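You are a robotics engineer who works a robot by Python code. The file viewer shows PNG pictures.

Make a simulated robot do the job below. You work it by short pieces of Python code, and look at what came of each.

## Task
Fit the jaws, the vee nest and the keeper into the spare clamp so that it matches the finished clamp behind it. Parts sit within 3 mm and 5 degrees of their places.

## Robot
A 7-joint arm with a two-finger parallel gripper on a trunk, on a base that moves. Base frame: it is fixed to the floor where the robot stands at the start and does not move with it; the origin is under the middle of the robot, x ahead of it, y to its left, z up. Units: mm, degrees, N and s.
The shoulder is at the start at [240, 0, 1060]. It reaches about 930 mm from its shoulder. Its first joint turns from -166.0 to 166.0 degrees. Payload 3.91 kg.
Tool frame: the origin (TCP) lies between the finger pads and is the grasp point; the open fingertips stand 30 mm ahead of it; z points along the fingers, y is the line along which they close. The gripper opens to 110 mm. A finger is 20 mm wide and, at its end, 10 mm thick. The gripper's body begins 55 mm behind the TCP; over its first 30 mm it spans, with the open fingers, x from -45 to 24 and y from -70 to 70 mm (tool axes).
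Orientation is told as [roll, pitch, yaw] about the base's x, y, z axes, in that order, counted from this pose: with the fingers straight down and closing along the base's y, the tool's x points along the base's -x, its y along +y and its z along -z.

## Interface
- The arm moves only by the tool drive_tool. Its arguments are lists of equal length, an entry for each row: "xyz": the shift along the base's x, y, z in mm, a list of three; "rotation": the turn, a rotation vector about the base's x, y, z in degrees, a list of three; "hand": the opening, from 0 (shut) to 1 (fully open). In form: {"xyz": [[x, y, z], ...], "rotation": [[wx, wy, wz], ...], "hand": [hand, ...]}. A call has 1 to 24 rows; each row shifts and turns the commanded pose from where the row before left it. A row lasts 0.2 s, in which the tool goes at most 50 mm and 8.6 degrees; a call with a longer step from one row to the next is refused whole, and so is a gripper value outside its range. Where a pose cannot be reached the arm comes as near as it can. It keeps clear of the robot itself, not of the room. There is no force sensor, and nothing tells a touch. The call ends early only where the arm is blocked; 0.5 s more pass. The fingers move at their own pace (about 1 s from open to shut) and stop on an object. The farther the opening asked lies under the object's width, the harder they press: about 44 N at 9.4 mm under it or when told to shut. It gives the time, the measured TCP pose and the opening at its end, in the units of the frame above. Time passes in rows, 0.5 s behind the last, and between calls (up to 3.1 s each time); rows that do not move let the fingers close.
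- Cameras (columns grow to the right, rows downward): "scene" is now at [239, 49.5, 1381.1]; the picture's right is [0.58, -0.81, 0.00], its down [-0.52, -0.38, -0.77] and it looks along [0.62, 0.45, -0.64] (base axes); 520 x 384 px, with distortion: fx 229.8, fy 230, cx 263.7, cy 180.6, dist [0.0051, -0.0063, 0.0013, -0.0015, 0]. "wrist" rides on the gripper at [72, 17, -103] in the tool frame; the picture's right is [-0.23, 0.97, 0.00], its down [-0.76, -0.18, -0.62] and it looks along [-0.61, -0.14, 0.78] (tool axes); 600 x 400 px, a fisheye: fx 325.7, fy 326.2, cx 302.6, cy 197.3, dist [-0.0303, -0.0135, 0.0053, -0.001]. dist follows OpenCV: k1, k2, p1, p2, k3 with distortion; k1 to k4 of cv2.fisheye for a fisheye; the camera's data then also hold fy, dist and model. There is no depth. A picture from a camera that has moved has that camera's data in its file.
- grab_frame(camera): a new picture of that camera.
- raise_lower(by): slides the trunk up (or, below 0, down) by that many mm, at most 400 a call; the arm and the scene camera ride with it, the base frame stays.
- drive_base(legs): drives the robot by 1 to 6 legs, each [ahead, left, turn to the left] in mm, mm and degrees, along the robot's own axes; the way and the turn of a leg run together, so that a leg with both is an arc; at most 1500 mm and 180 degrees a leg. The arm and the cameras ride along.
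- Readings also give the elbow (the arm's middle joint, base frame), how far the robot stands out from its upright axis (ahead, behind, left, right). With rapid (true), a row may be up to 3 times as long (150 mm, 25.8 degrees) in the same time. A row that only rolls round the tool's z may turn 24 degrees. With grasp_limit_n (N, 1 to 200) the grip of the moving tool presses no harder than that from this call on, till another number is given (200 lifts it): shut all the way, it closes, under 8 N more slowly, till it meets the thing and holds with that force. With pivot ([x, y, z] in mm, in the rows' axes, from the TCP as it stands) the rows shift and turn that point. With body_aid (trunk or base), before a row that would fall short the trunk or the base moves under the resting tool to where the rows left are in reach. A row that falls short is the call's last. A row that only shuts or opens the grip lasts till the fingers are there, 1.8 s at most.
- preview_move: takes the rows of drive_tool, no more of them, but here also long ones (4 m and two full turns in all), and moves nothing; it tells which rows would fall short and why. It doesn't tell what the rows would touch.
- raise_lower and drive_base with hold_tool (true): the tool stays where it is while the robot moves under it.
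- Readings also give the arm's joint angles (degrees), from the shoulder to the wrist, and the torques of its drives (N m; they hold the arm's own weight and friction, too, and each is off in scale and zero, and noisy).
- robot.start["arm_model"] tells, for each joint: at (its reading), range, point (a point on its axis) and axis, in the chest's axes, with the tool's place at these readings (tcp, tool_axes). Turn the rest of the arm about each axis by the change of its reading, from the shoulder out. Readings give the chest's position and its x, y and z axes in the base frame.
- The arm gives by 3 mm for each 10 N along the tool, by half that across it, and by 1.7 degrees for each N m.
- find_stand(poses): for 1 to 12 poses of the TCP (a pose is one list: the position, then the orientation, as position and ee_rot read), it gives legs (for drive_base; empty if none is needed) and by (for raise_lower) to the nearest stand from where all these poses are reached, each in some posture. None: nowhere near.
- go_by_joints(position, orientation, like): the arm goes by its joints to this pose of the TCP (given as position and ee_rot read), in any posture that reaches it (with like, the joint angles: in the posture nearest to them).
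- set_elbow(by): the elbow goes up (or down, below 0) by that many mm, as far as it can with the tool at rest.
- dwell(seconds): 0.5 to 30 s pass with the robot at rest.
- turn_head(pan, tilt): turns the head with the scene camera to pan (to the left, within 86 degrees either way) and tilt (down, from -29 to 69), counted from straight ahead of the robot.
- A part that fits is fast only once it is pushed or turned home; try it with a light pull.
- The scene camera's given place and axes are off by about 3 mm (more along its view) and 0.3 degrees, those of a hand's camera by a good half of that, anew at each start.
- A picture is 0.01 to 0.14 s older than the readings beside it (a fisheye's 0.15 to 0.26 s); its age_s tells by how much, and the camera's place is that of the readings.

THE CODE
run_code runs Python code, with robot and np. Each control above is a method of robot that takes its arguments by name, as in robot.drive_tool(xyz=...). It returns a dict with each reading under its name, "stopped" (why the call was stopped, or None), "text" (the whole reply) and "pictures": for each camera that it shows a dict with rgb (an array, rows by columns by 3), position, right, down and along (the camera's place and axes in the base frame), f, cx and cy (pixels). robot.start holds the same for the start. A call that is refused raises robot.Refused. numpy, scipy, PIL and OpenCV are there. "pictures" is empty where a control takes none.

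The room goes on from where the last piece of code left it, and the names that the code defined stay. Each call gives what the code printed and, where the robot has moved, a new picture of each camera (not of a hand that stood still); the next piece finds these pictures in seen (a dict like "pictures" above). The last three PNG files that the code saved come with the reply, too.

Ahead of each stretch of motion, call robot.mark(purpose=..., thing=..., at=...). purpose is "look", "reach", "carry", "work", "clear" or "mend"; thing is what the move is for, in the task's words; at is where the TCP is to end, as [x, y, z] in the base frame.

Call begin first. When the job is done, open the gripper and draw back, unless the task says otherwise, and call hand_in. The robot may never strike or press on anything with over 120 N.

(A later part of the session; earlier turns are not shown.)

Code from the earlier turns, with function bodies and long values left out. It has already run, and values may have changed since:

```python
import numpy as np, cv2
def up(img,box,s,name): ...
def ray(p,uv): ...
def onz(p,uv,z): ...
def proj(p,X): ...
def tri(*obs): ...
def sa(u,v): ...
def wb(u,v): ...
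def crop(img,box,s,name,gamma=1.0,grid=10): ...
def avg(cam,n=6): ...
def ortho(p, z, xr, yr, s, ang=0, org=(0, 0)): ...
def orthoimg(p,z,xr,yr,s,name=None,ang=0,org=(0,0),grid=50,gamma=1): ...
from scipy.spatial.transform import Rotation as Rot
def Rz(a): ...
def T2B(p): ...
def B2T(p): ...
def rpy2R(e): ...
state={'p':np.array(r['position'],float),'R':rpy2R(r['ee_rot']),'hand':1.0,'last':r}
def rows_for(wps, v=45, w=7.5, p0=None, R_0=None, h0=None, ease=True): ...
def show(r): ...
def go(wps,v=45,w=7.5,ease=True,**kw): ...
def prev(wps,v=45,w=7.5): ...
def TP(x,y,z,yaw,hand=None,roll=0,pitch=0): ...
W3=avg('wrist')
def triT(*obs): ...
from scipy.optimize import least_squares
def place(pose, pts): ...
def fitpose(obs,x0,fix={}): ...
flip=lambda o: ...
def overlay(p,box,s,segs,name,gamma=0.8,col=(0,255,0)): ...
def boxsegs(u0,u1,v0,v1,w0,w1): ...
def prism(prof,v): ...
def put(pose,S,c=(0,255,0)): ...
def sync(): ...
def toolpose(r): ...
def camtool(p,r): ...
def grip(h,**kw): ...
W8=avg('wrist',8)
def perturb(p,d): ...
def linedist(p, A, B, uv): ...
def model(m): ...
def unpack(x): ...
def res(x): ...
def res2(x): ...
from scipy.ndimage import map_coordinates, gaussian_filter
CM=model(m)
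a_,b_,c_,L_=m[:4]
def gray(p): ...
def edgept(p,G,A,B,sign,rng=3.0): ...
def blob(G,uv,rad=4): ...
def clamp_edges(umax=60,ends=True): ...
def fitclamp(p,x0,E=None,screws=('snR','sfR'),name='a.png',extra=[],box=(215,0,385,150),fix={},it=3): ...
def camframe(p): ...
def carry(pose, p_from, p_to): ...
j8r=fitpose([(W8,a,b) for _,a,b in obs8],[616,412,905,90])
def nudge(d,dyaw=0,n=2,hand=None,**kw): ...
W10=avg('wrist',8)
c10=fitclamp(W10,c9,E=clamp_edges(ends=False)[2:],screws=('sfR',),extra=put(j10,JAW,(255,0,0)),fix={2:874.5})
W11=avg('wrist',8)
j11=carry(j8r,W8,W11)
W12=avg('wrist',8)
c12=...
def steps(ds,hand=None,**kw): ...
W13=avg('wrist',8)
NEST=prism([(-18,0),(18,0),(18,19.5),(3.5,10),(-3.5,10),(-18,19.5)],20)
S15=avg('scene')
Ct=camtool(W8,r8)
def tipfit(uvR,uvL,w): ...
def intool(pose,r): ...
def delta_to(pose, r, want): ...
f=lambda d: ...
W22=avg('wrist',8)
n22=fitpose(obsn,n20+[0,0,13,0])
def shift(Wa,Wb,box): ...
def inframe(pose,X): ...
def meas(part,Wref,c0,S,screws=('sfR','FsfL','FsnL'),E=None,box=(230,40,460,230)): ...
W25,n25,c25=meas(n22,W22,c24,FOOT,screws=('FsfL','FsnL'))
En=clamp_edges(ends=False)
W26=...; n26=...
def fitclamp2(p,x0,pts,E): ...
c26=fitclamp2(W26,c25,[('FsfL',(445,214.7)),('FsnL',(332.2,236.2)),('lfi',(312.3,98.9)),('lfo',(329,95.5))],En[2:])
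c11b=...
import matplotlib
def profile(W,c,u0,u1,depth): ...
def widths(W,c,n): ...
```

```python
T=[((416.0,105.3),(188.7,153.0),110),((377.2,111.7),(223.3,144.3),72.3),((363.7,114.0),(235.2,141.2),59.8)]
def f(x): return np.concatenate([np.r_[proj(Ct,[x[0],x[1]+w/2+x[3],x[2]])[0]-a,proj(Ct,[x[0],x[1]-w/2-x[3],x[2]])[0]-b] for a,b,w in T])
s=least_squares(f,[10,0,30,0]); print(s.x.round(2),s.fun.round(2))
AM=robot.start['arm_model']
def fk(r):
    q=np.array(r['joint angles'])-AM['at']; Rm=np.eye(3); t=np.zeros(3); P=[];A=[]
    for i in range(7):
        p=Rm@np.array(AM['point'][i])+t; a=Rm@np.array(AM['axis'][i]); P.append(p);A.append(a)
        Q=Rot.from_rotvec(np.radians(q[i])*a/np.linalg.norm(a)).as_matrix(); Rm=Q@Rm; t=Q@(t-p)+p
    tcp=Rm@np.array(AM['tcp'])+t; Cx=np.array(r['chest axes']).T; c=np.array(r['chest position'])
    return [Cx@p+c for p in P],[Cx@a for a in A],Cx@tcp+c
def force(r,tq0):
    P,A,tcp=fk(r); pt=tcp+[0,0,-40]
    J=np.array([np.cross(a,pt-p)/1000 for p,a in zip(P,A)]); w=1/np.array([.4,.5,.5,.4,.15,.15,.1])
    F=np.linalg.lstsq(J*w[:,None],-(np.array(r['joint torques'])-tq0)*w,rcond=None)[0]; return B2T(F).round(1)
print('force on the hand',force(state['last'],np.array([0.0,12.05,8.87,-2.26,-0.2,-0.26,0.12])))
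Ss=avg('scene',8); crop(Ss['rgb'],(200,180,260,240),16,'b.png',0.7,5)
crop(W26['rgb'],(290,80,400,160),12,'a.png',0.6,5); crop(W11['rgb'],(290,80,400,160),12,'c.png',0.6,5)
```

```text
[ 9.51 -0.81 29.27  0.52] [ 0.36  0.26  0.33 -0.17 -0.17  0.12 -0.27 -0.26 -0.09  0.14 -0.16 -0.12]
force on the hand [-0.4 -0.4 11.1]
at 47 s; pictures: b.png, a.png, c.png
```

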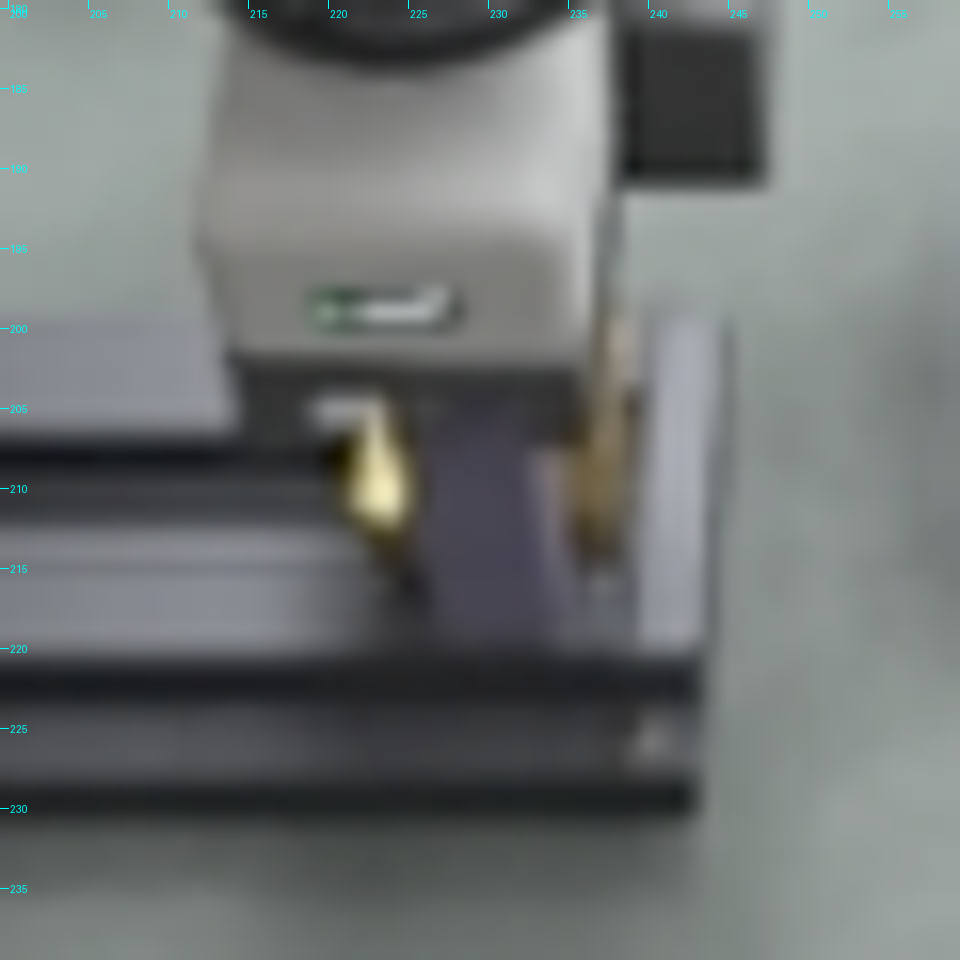

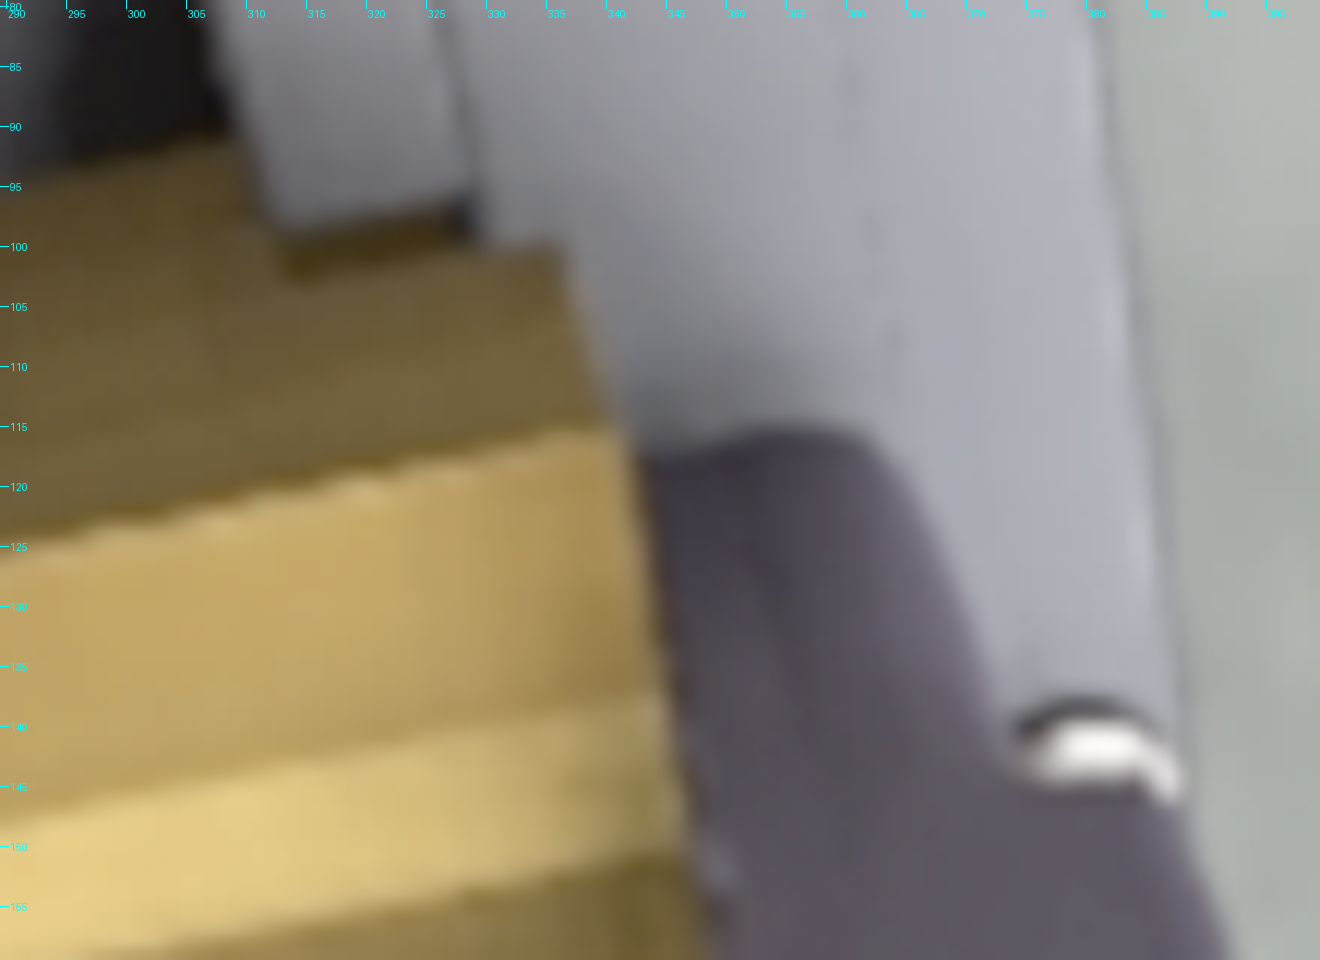

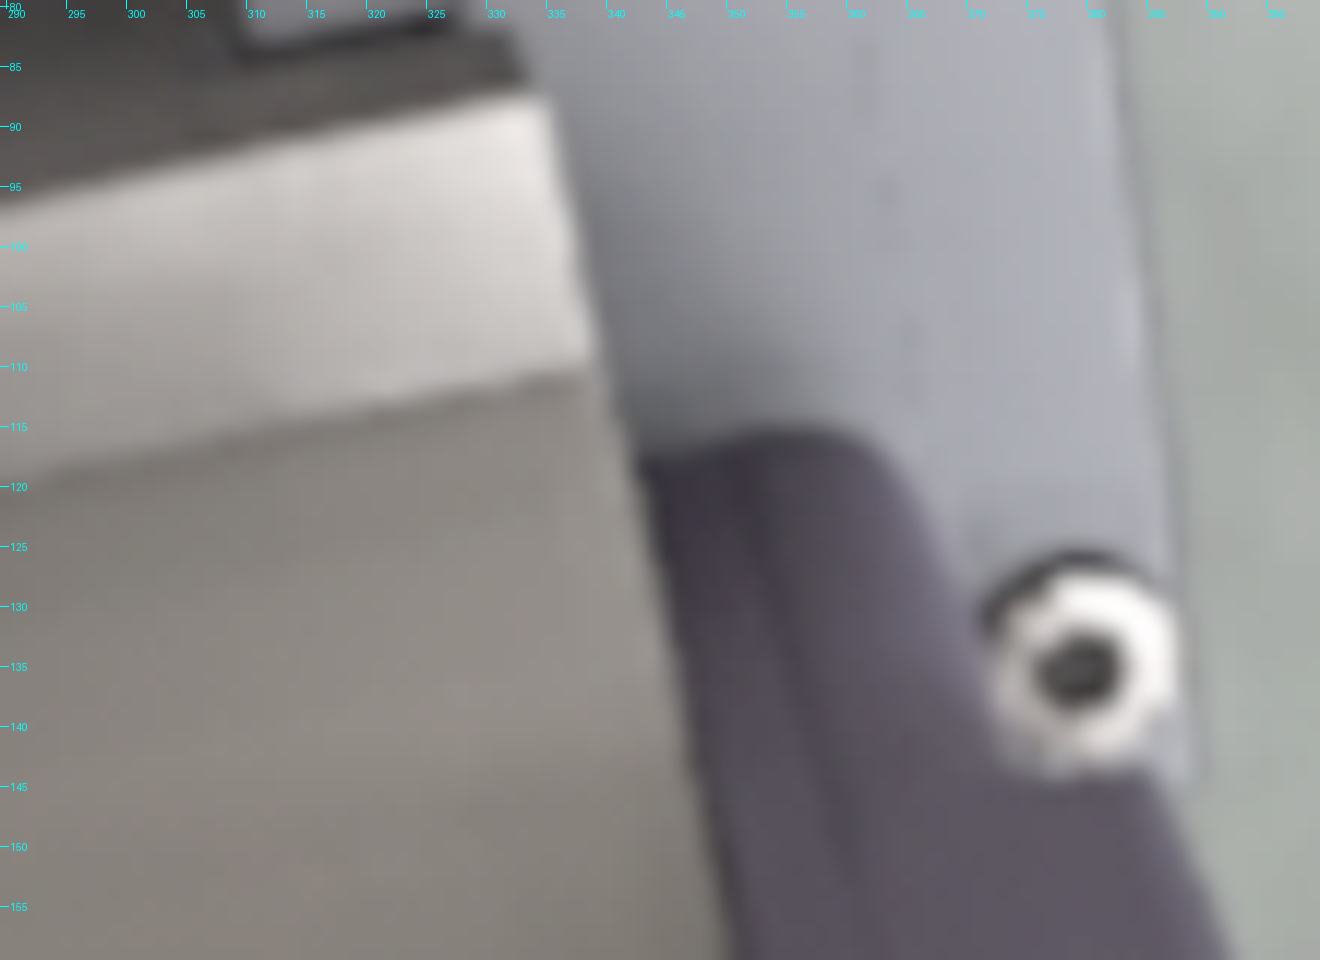

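```python
robot.mark(purpose="carry",thing="vee nest: let it settle on the slot floor",at=T2B([615,411,909]).tolist())
r=grip(0.41)
W27=avg('wrist',8); r27=r
print('force',force(r,np.array([0.0,11.5,8.4,-2.0,-0.2,-0.26,0.12])))
widths(W27,c26,'after opening'); print('nest shift',shift(W26,W27,(262,118,338,180)))
overlay(W27,(230,70,470,250),7,put(carry(n22,W22,W27),NEST,(255,0,0)),'a.png',0.7)
```

```text
t 48.1 pos [541.0, 505.6, 909.3] T [615.6 411.5 909.3] rot [0.0, 0.0, -80.7] w 44.6 stopped None
  err(T) meas-cmd [1.96 0.53 4.6 ] joints [54.8, 104.3, -86.8, 131.3, -77.1, 83.0, -13.9] elbowT [ 497.   71. 1151.] tq [-0.13, 10.22, 5.39, 0.11, 0.19, -0.27, 0.02]
force [ 2.  -0.4  9.2]
after opening [ 34.25  -8.15  40.3  -40.3 ] w 74.55 80.6 42.4 cam above clamp 138.74
nest shift (-8, 0, 0.95)
at 48 s; pictures: scene, wrist, a.png
```

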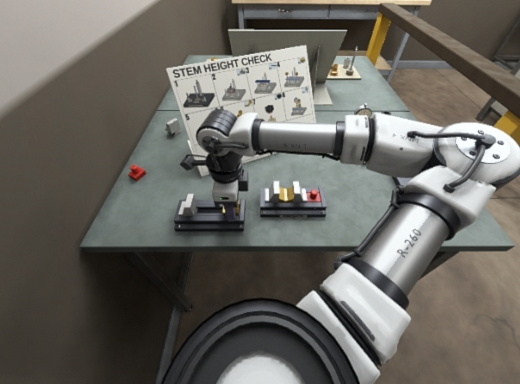

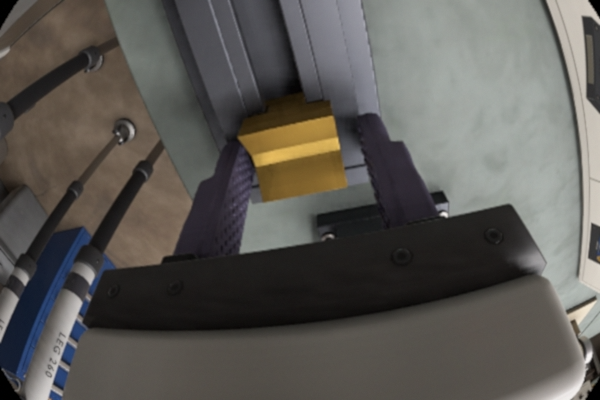

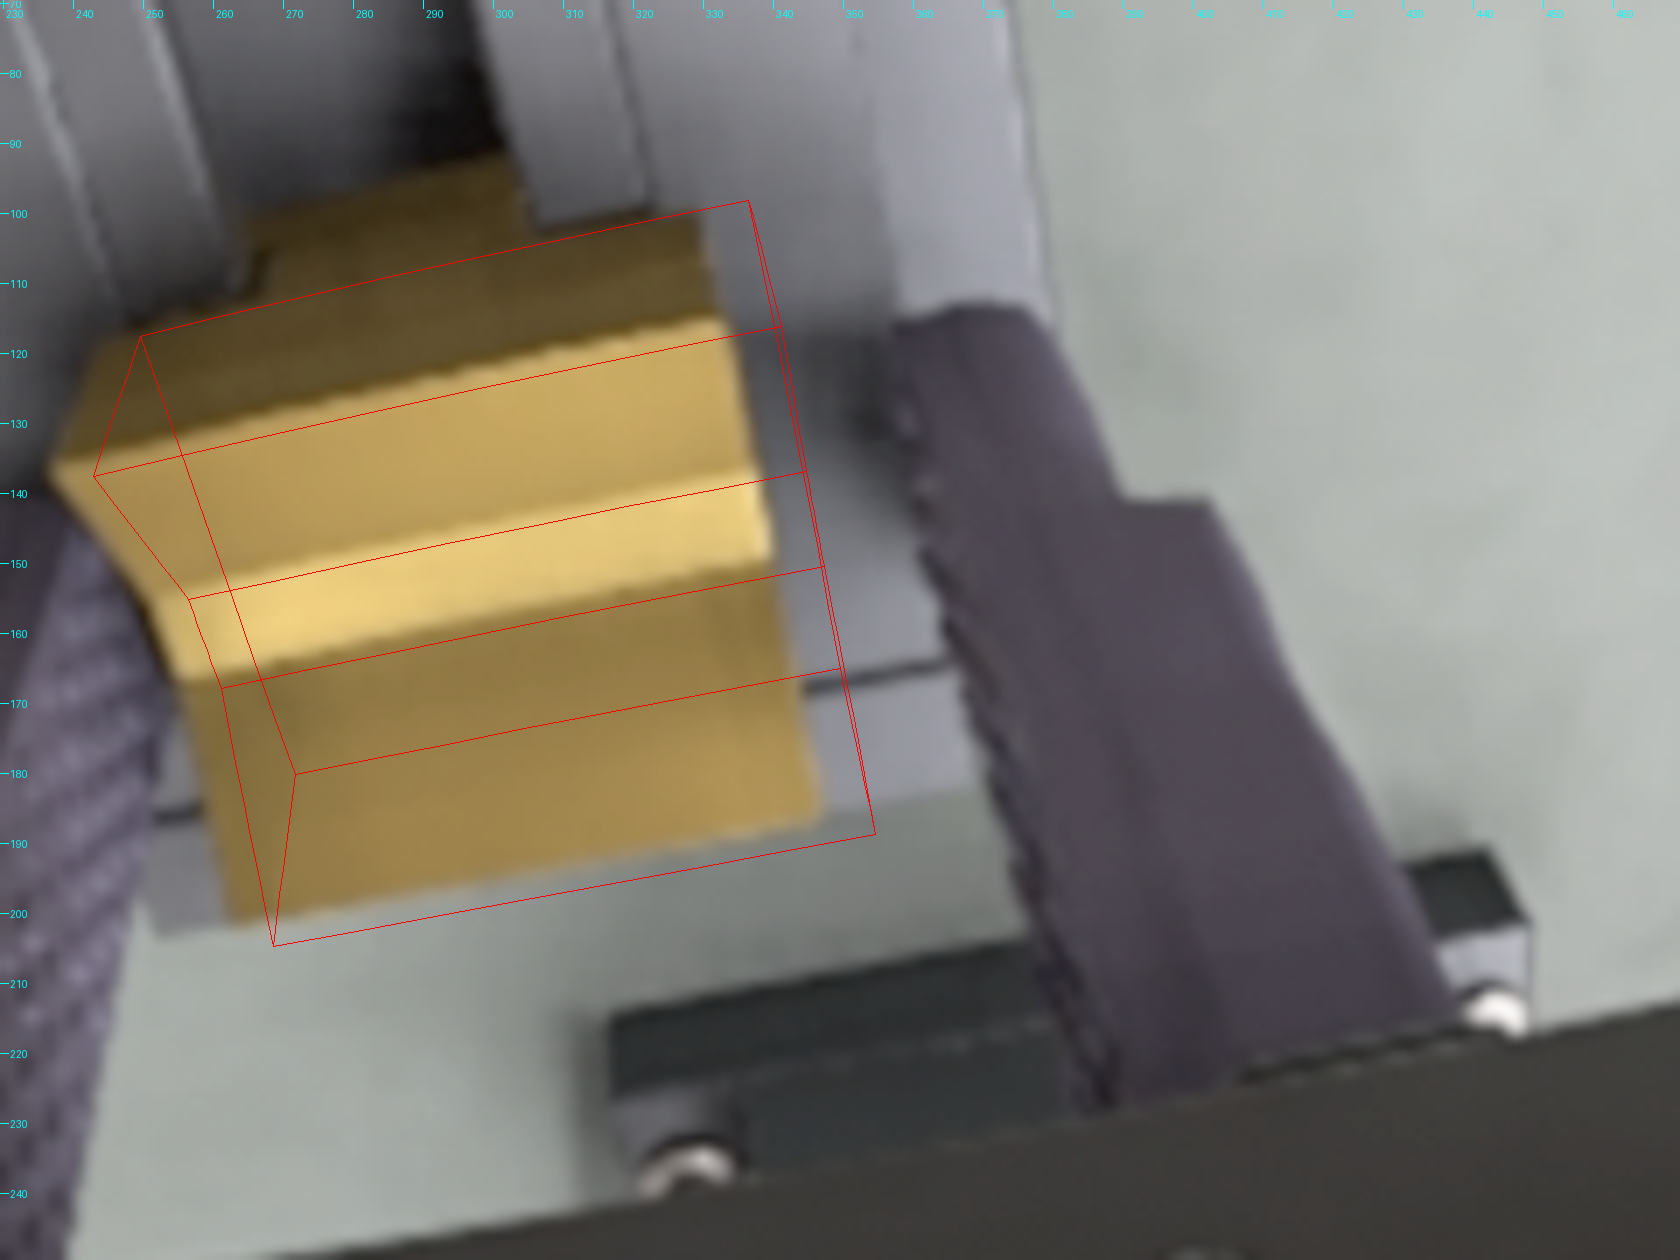

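```python
r=nudge([0,0,5.0],0,2)
W28=avg('wrist',8); r28=r
print('force',force(r,np.array([0.0,11.5,8.4,-2.0,-0.2,-0.26,0.12])))
widths(W28,c26,'raised')
overlay(W28,(230,70,470,250),7,put(carry(n22,W22,W28),NEST,(255,0,0)),'a.png',0.7)
```

```text
t 48.8 pos [540.2, 504.6, 910.9] T [614.6 410.7 910.9] rot [0.1, 0.0, -80.7] w 45.0 stopped None
  err(T) meas-cmd [ 1.   -0.33  1.2 ] joints [55.2, 104.5, -86.5, 131.7, -76.9, 83.0, -13.9] elbowT [ 496.   72. 1151.] tq [0.41, 11.94, 7.89, -1.43, -0.15, -0.21, 0.08]
force [0.4 0.5 0.9]
raised [ 32.5   -9.95  38.8  -41.75] w 74.25 80.55 42.45 cam above clamp 139.14
at 49 s; pictures: scene, wrist, a.png
```

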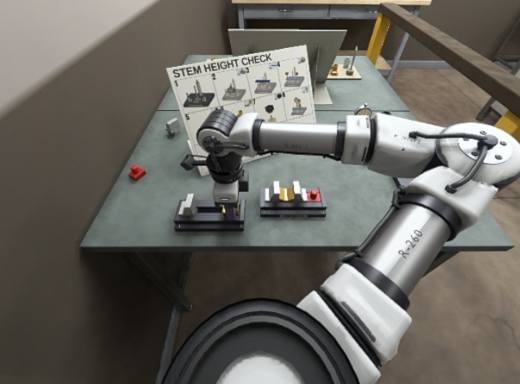

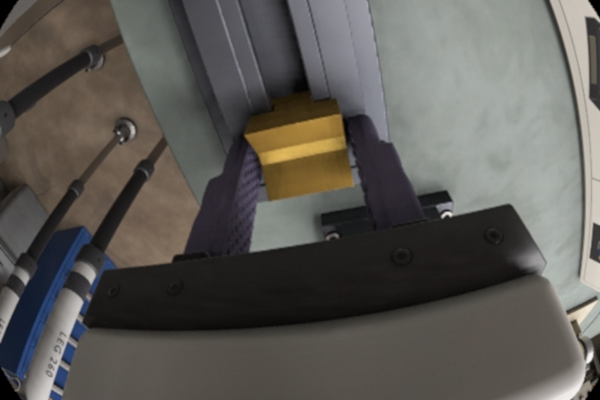

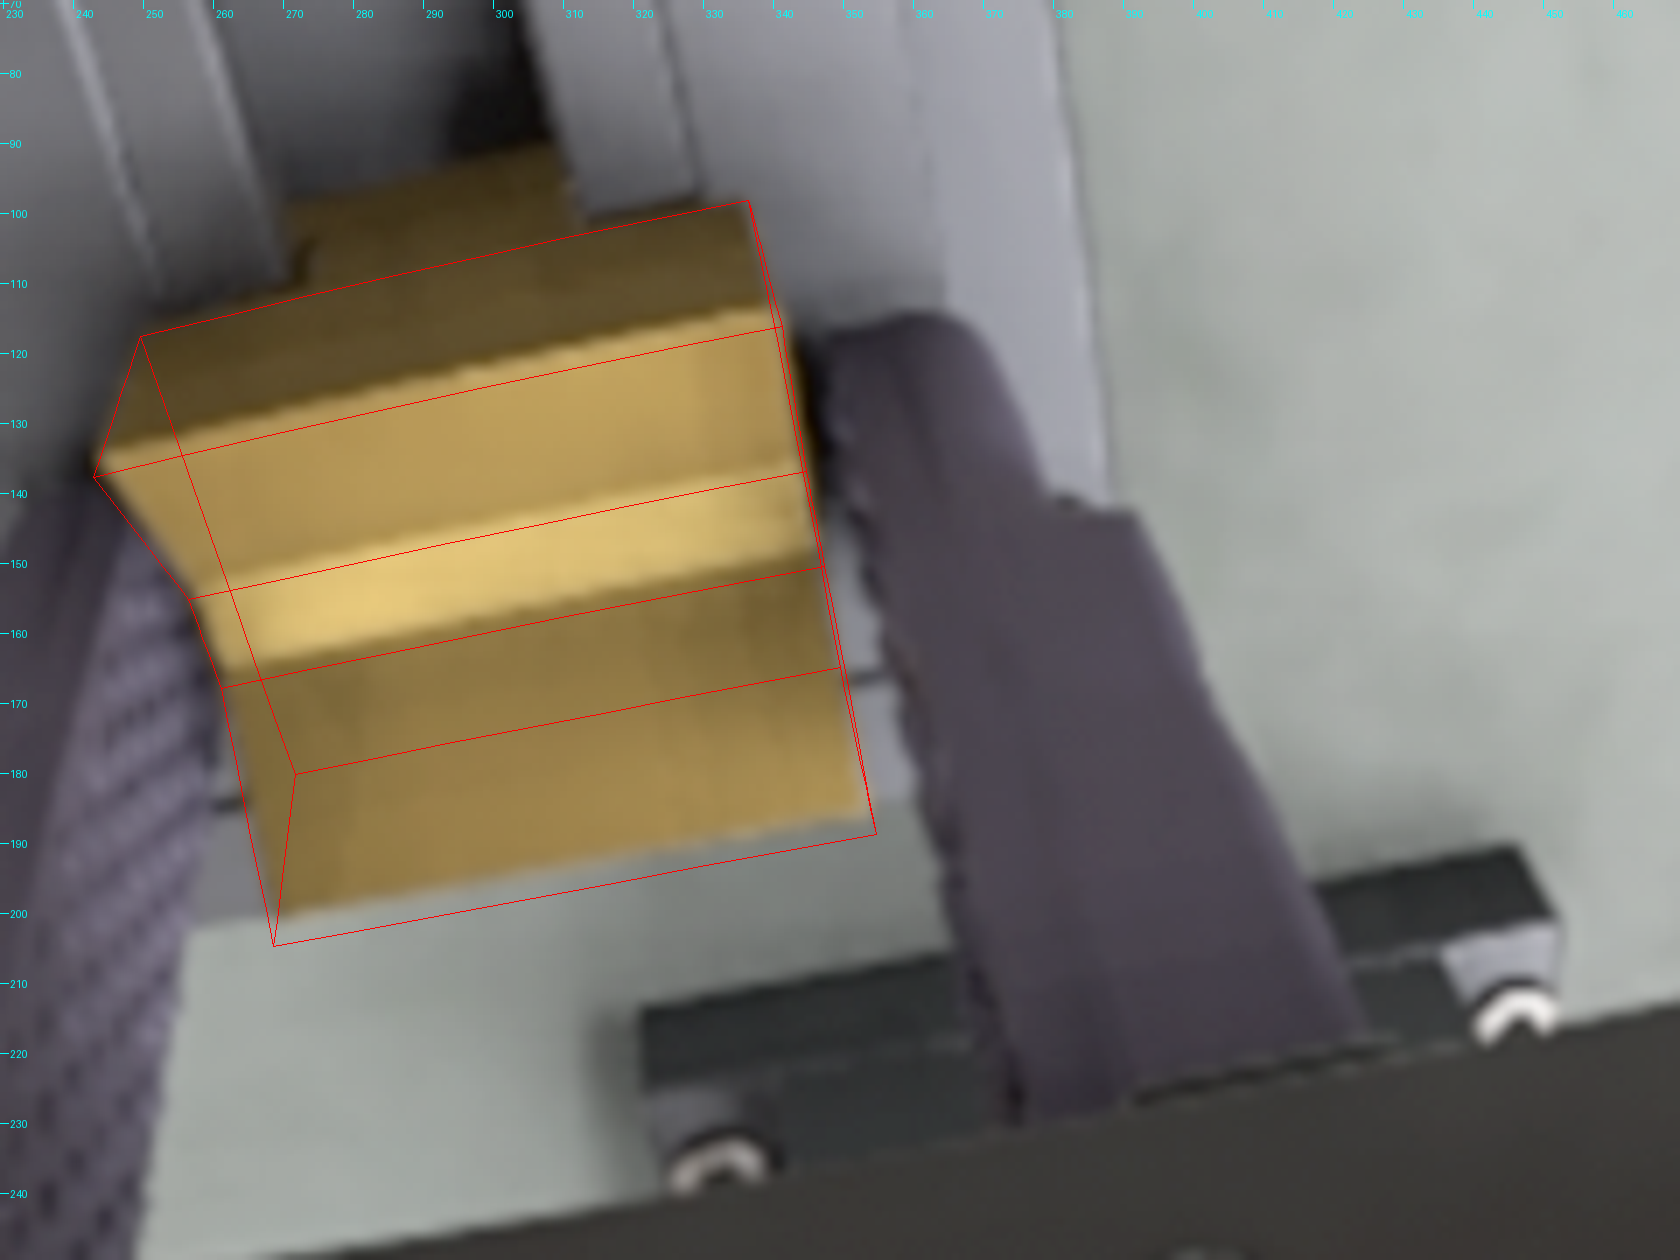

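```python
robot.mark(purpose="work",thing="vee nest: slide up to the first jaw",at=T2B([615,485,911]).tolist())
dd=[[0,0,0],[0,0,0],T2B([0,3,0]).tolist(),T2B([0,4,0]).tolist()]
r=robot.drive_tool(xyz=dd,rotation=[[0,0,0]]*4,hand=[0]*4); state.update(p=state['p']+np.sum(dd,0),hand=0.0,last=r); show(r)
W29=avg('wrist',8)
TQ0=np.array([0.2,11.9,8.4,-1.9,-0.15,-0.24,0.1])
print('force',force(r,TQ0)); widths(W29,c26,'slid'); print('nest shift',shift(W28,W29,(262,118,338,180)))
crop(W29['rgb'],(230,50,470,250),6,'a.png',0.7)
```

```text
t 50.4 pos [539.2, 511.0, 910.4] T [614.7 417.1 910.4] rot [0.1, 0.0, -80.7] w 39.8 stopped None
  err(T) meas-cmd [ 1.05 -0.85  0.7 ] joints [53.8, 104.6, -86.6, 131.3, -76.9, 82.9, -12.8] elbowT [ 503.   78. 1153.] tq [0.31, 11.94, 8.36, -1.6, -0.19, -0.47, 0.06]
force [-0.2 -0.6  0.7]
slid [ 31.85 -10.2   38.35 -41.7 ] w 73.55 80.05 42.05 cam above clamp 139.74
nest shift (0, -3, 0.98)
at 50 s; pictures: scene, wrist, a.png
```

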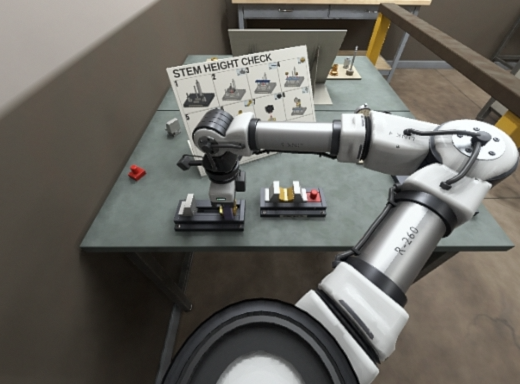

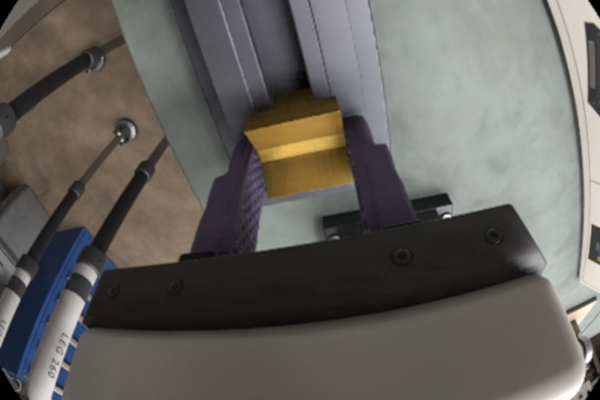

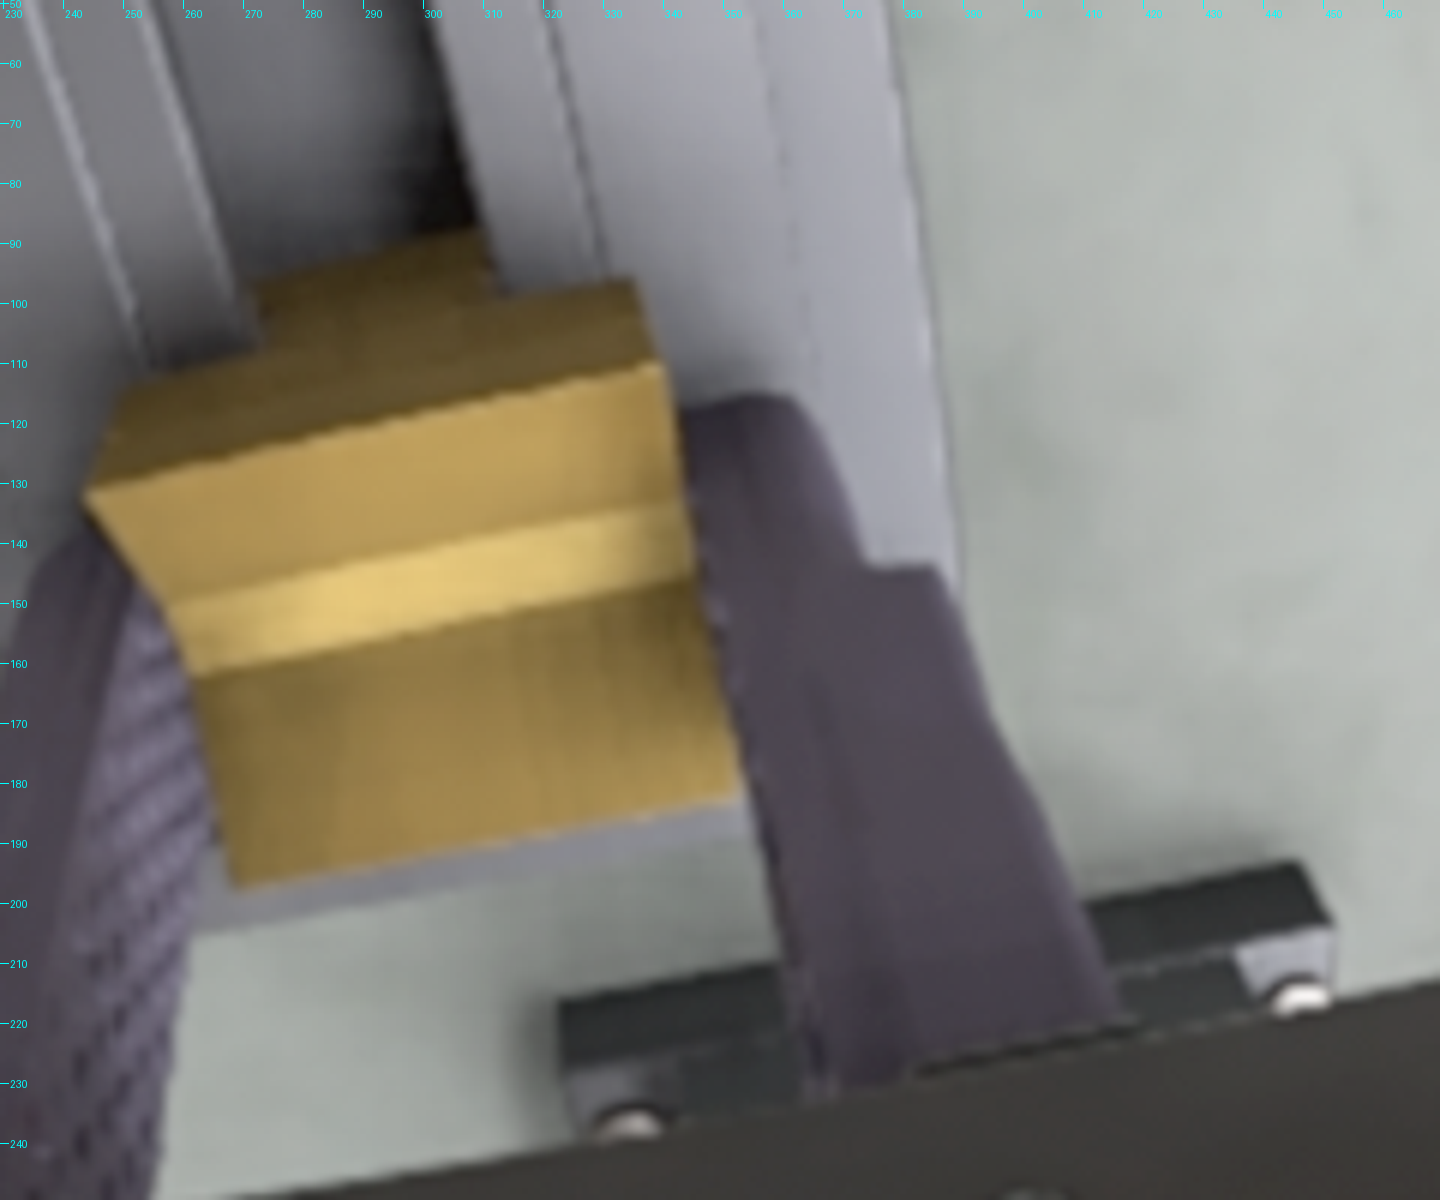

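```python
r=steps([[0.002*s_,s_,0] for s_ in (6,11,13,13,11,7,4,2.5,1.5)])
W30=avg('wrist',8); S30=avg('scene')
print('force',force(r,TQ0)); print('nest shift',shift(W29,W30,(262,118,338,180)))
crop(W30['rgb'],(200,0,420,230),6,'a.png',0.7)
crop(S30['rgb'],(160,170,260,240),12,'b.png',0.7)
```

```text
t 52.3 pos [528.3, 575.8, 910.5] T [614.4 482.9 910.5] rot [0.2, -0.2, -80.8] w 39.8 stopped None
  err(T) meas-cmd [ 0.63 -4.14  0.8 ] joints [41.8, 105.7, -88.1, 127.5, -76.5, 82.2, -5.0] elbowT [ 548.  132. 1159.] tq [-3.02, 11.67, 9.22, -2.0, 0.06, -1.93, 0.18]
force [ 0.2 -7.2  0.9]
nest shift (0, 1, 0.64)
at 52 s; pictures: scene, wrist, a.png, b.png
```

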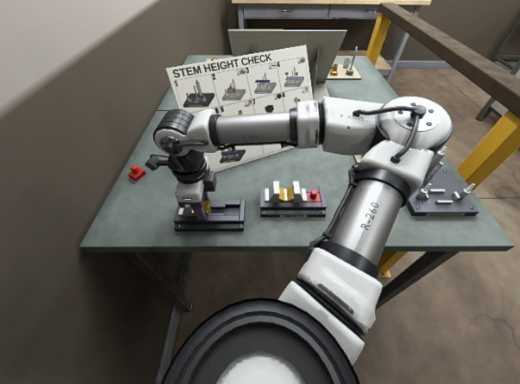

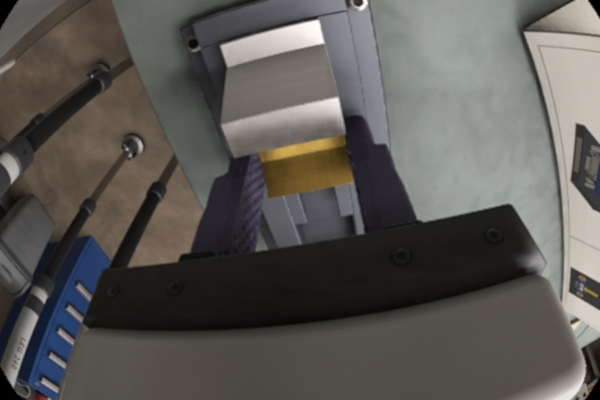

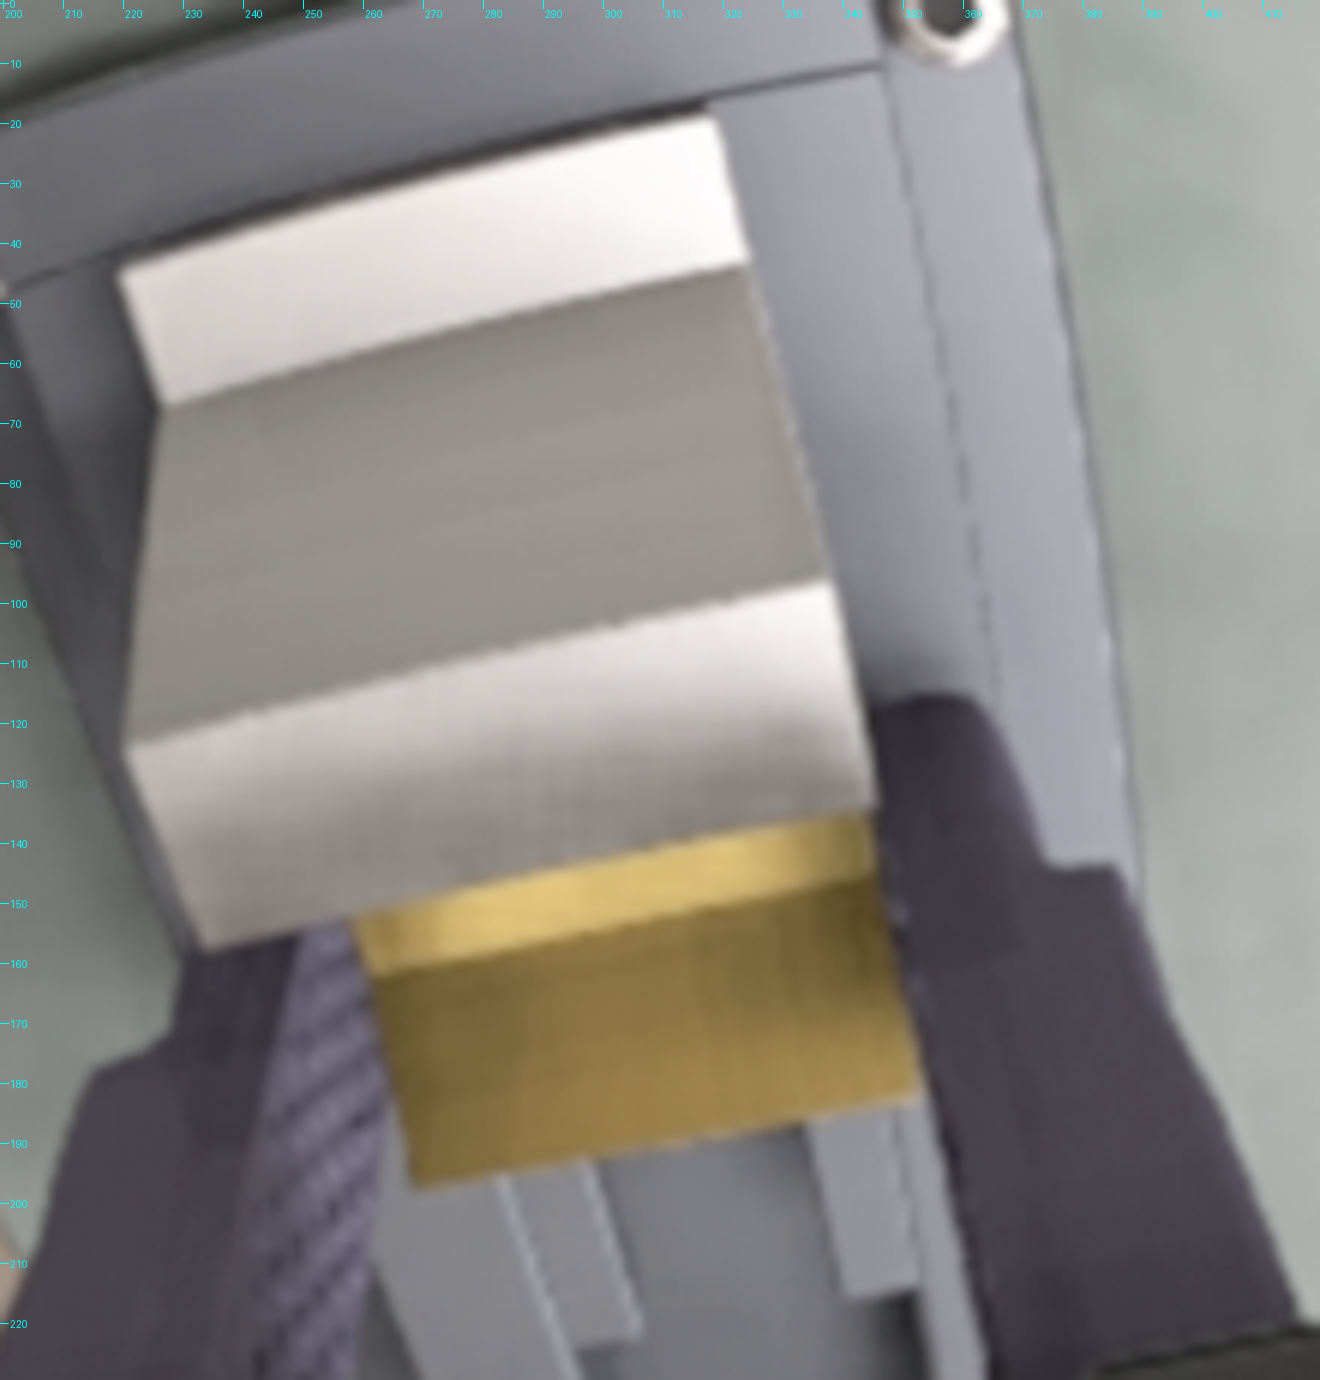

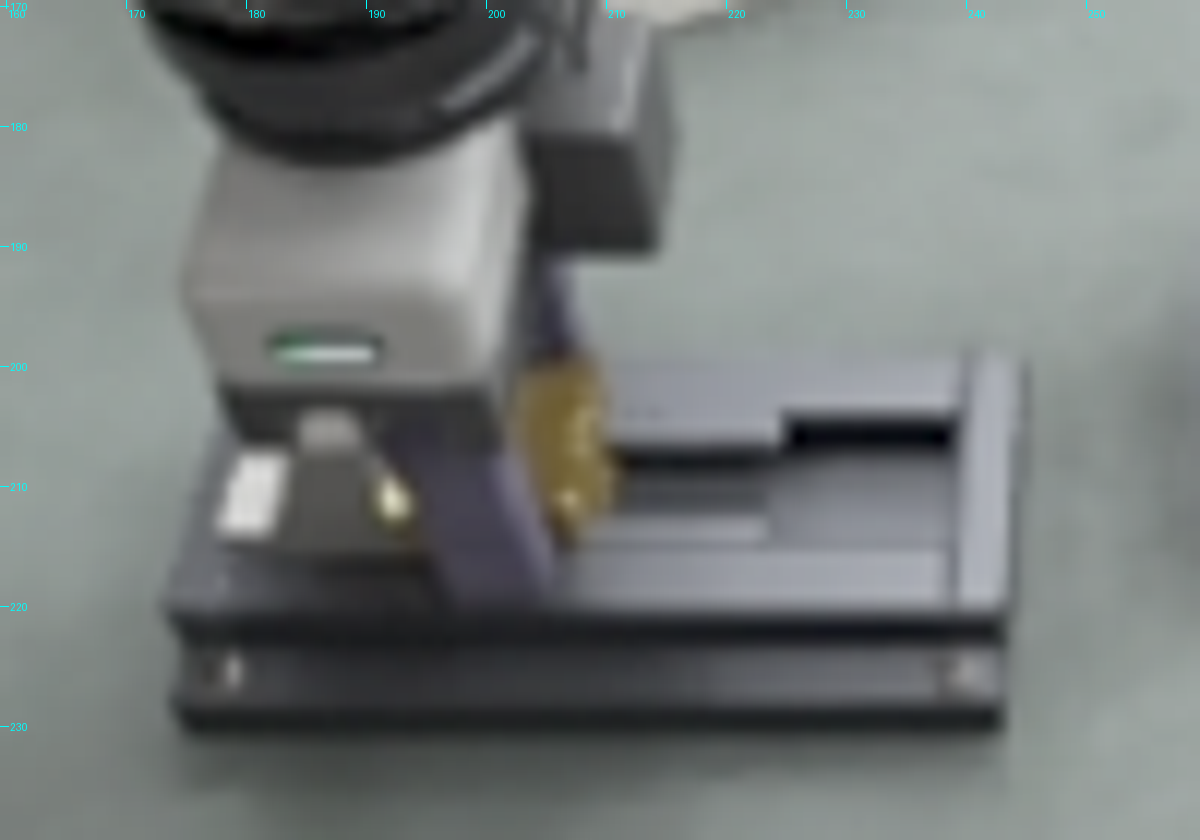

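```python
c30=fitpose([(W30,CM['lfi'],(340.8,216.3)),(W30,CM['lfo'],(352.8,214)),(W30,CM['lni'],(306.3,222.5)),(W30,CM['sfL'],(358,1)),(W30,CM['snL'],blob(gray(W30),(194,44),2)),(W30,(L_,-32,0),(346.5,10.5))],c26)
ja=fitpose([(W30,(18,20,10),(219.2,44.5)),(W30,(18,-20,10),(318.5,18.3)),(W30,(7.5,20,10),(226.5,67.5)),(W30,(7.5,-20,10),(324.3,43)),(W30,(-4,20,40),(220,124.3)),(W30,(-4,-20,40),(338,95.8)),(W30,(-18,20,40),(233,158.5)),(W30,(-18,-20,40),(345.7,133.8))],c26+[0,110,0,0])
nn=fitpose([(W30,(-3.5,20,9.5),(261.3,162.7)),(W30,(-3.5,-20,9.5),(345.5,145.5)),(W30,(-18,20,19),(268.2,198.2)),(W30,(-18,-20,19),(353.3,182))],c26+[0,74,0,0],fix={2:ja[2]})
print('jawA rel',(ja-c30).round(2),'nest rel',(nn-c30).round(2))
Sj=S15
crop(Sj['rgb'],(150,105,200,150),22,'a.png',0.8,5)
crop(Sj['rgb'],(118,155,158,190),25,'b.png',0.8,5)
crop(W3['rgb'],(525,215,585,290),14,'c.png',0.8,5)
```

```text
pose [614.95 410.91 877.28  90.3 ] rms 0.87 [-0.7  0.2  0.1  0.2  1.5 -0.2 -0.9 -0.5 -0.5 -1.5  0.3  1.6]
pose [614.19 521.88 878.24  90.35] rms 0.27 [-0.5  0.  -0.1 -0.2  0.2  0.3  0.1  0.1 -0.4 -0.3  0.1  0.3  0.5 -0.4
  0.   0.1]
pose [614.36 485.32 878.24  90.33] rms 0.46 [-0.5 -0.4  0.4 -0.7  0.1  0.6  0.   0.6]
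jawA rel [-7.6000e-01  1.1097e+02  9.7000e-01  5.0000e-02] nest rel [-5.900e-01  7.441e+01  9.700e-01  3.000e-02]
at 52 s; pictures: a.png, b.png, c.png
```

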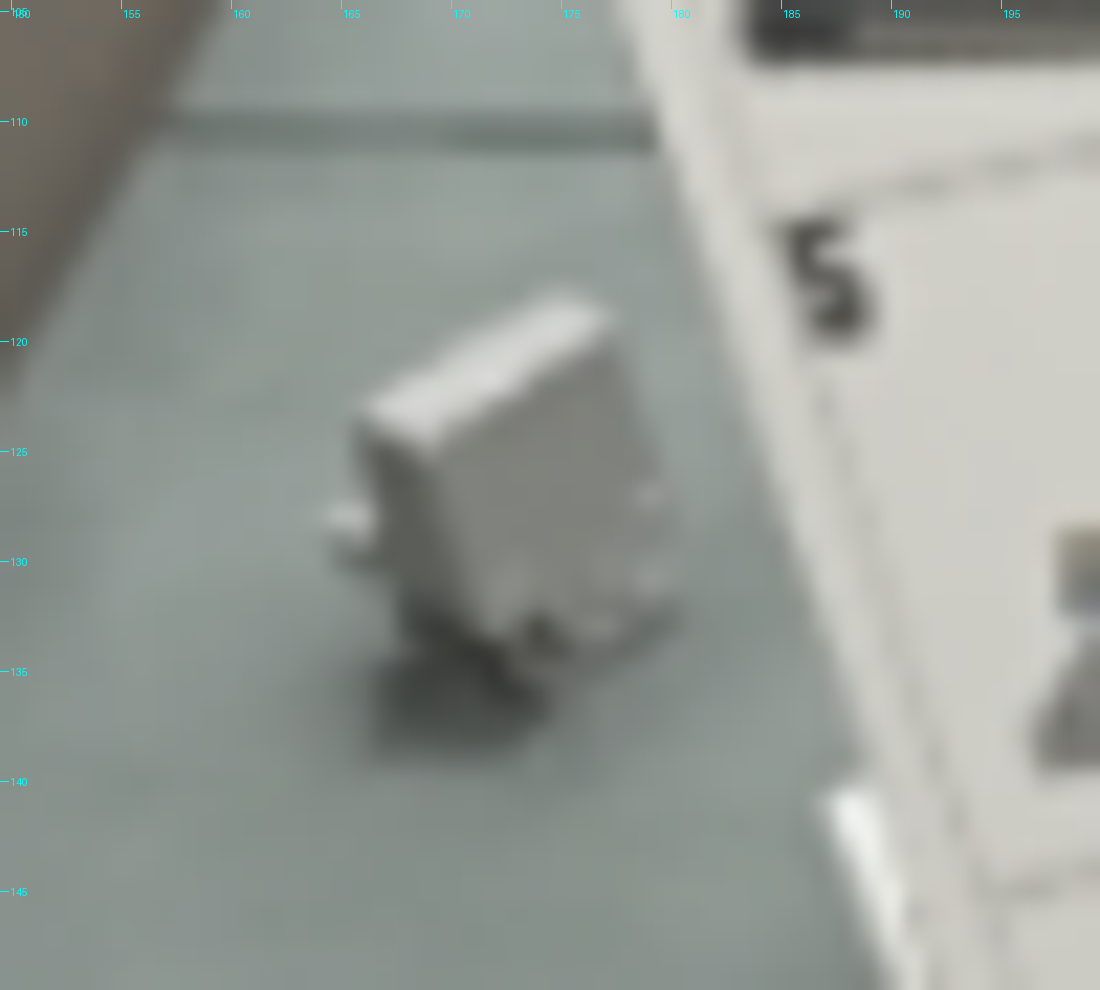

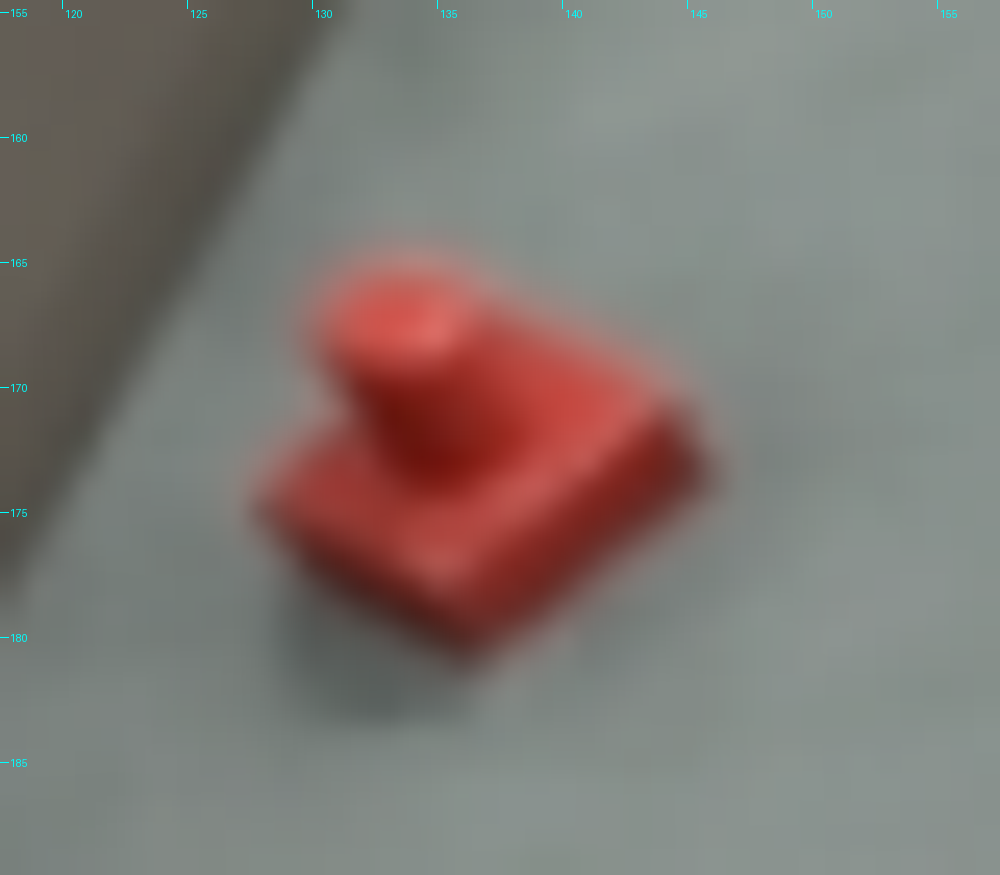

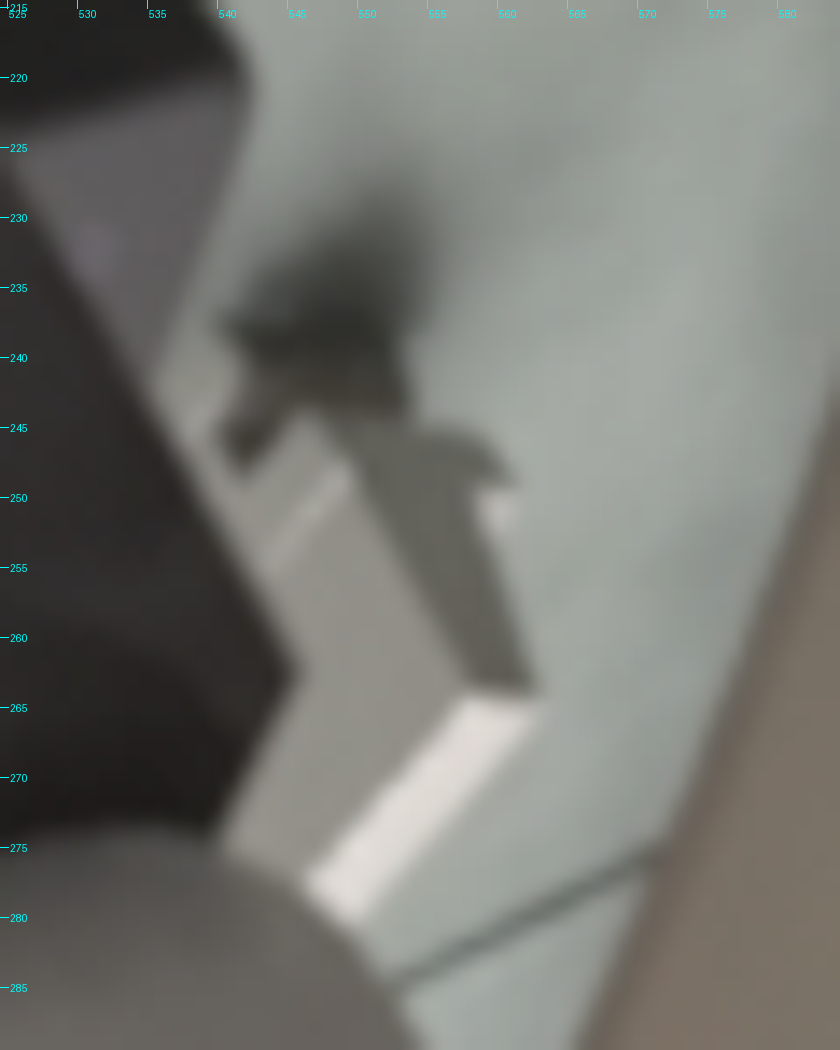

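```python
crop(W13['rgb'],(500,0,600,300),4,'a.png',0.8,10)
crop(S15['rgb'],(60,20,340,260),5,'b.png',0.8,10)
# scene camera correction from known points
Sp=np.r_[614.5,411.3,876,89.9]; Fp=np.r_[Sp[0]+41,Sp[1]-213.2,876,89.9]
known=[(place(Sp,CM['snR'])[0],(239.3,226.3)),(place(Sp,CM['snL'])[0],(178.6,226.3)),(place(Fp,CM['snL'])[0],(263.8,212.4)),(place(Fp,CM['snR'])[0],(321.3,212.3))]
for X,uv in known: print(proj(S15,X)[0].round(1),uv)
```

```text
[242.2 227.6] (239.3, 226.3)
[181.6 227.6] (178.6, 226.3)
[266.3 213.7] (263.8, 212.4)
[324.  213.8] (321.3, 212.3)
at 52 s; pictures: a.png, b.png
```

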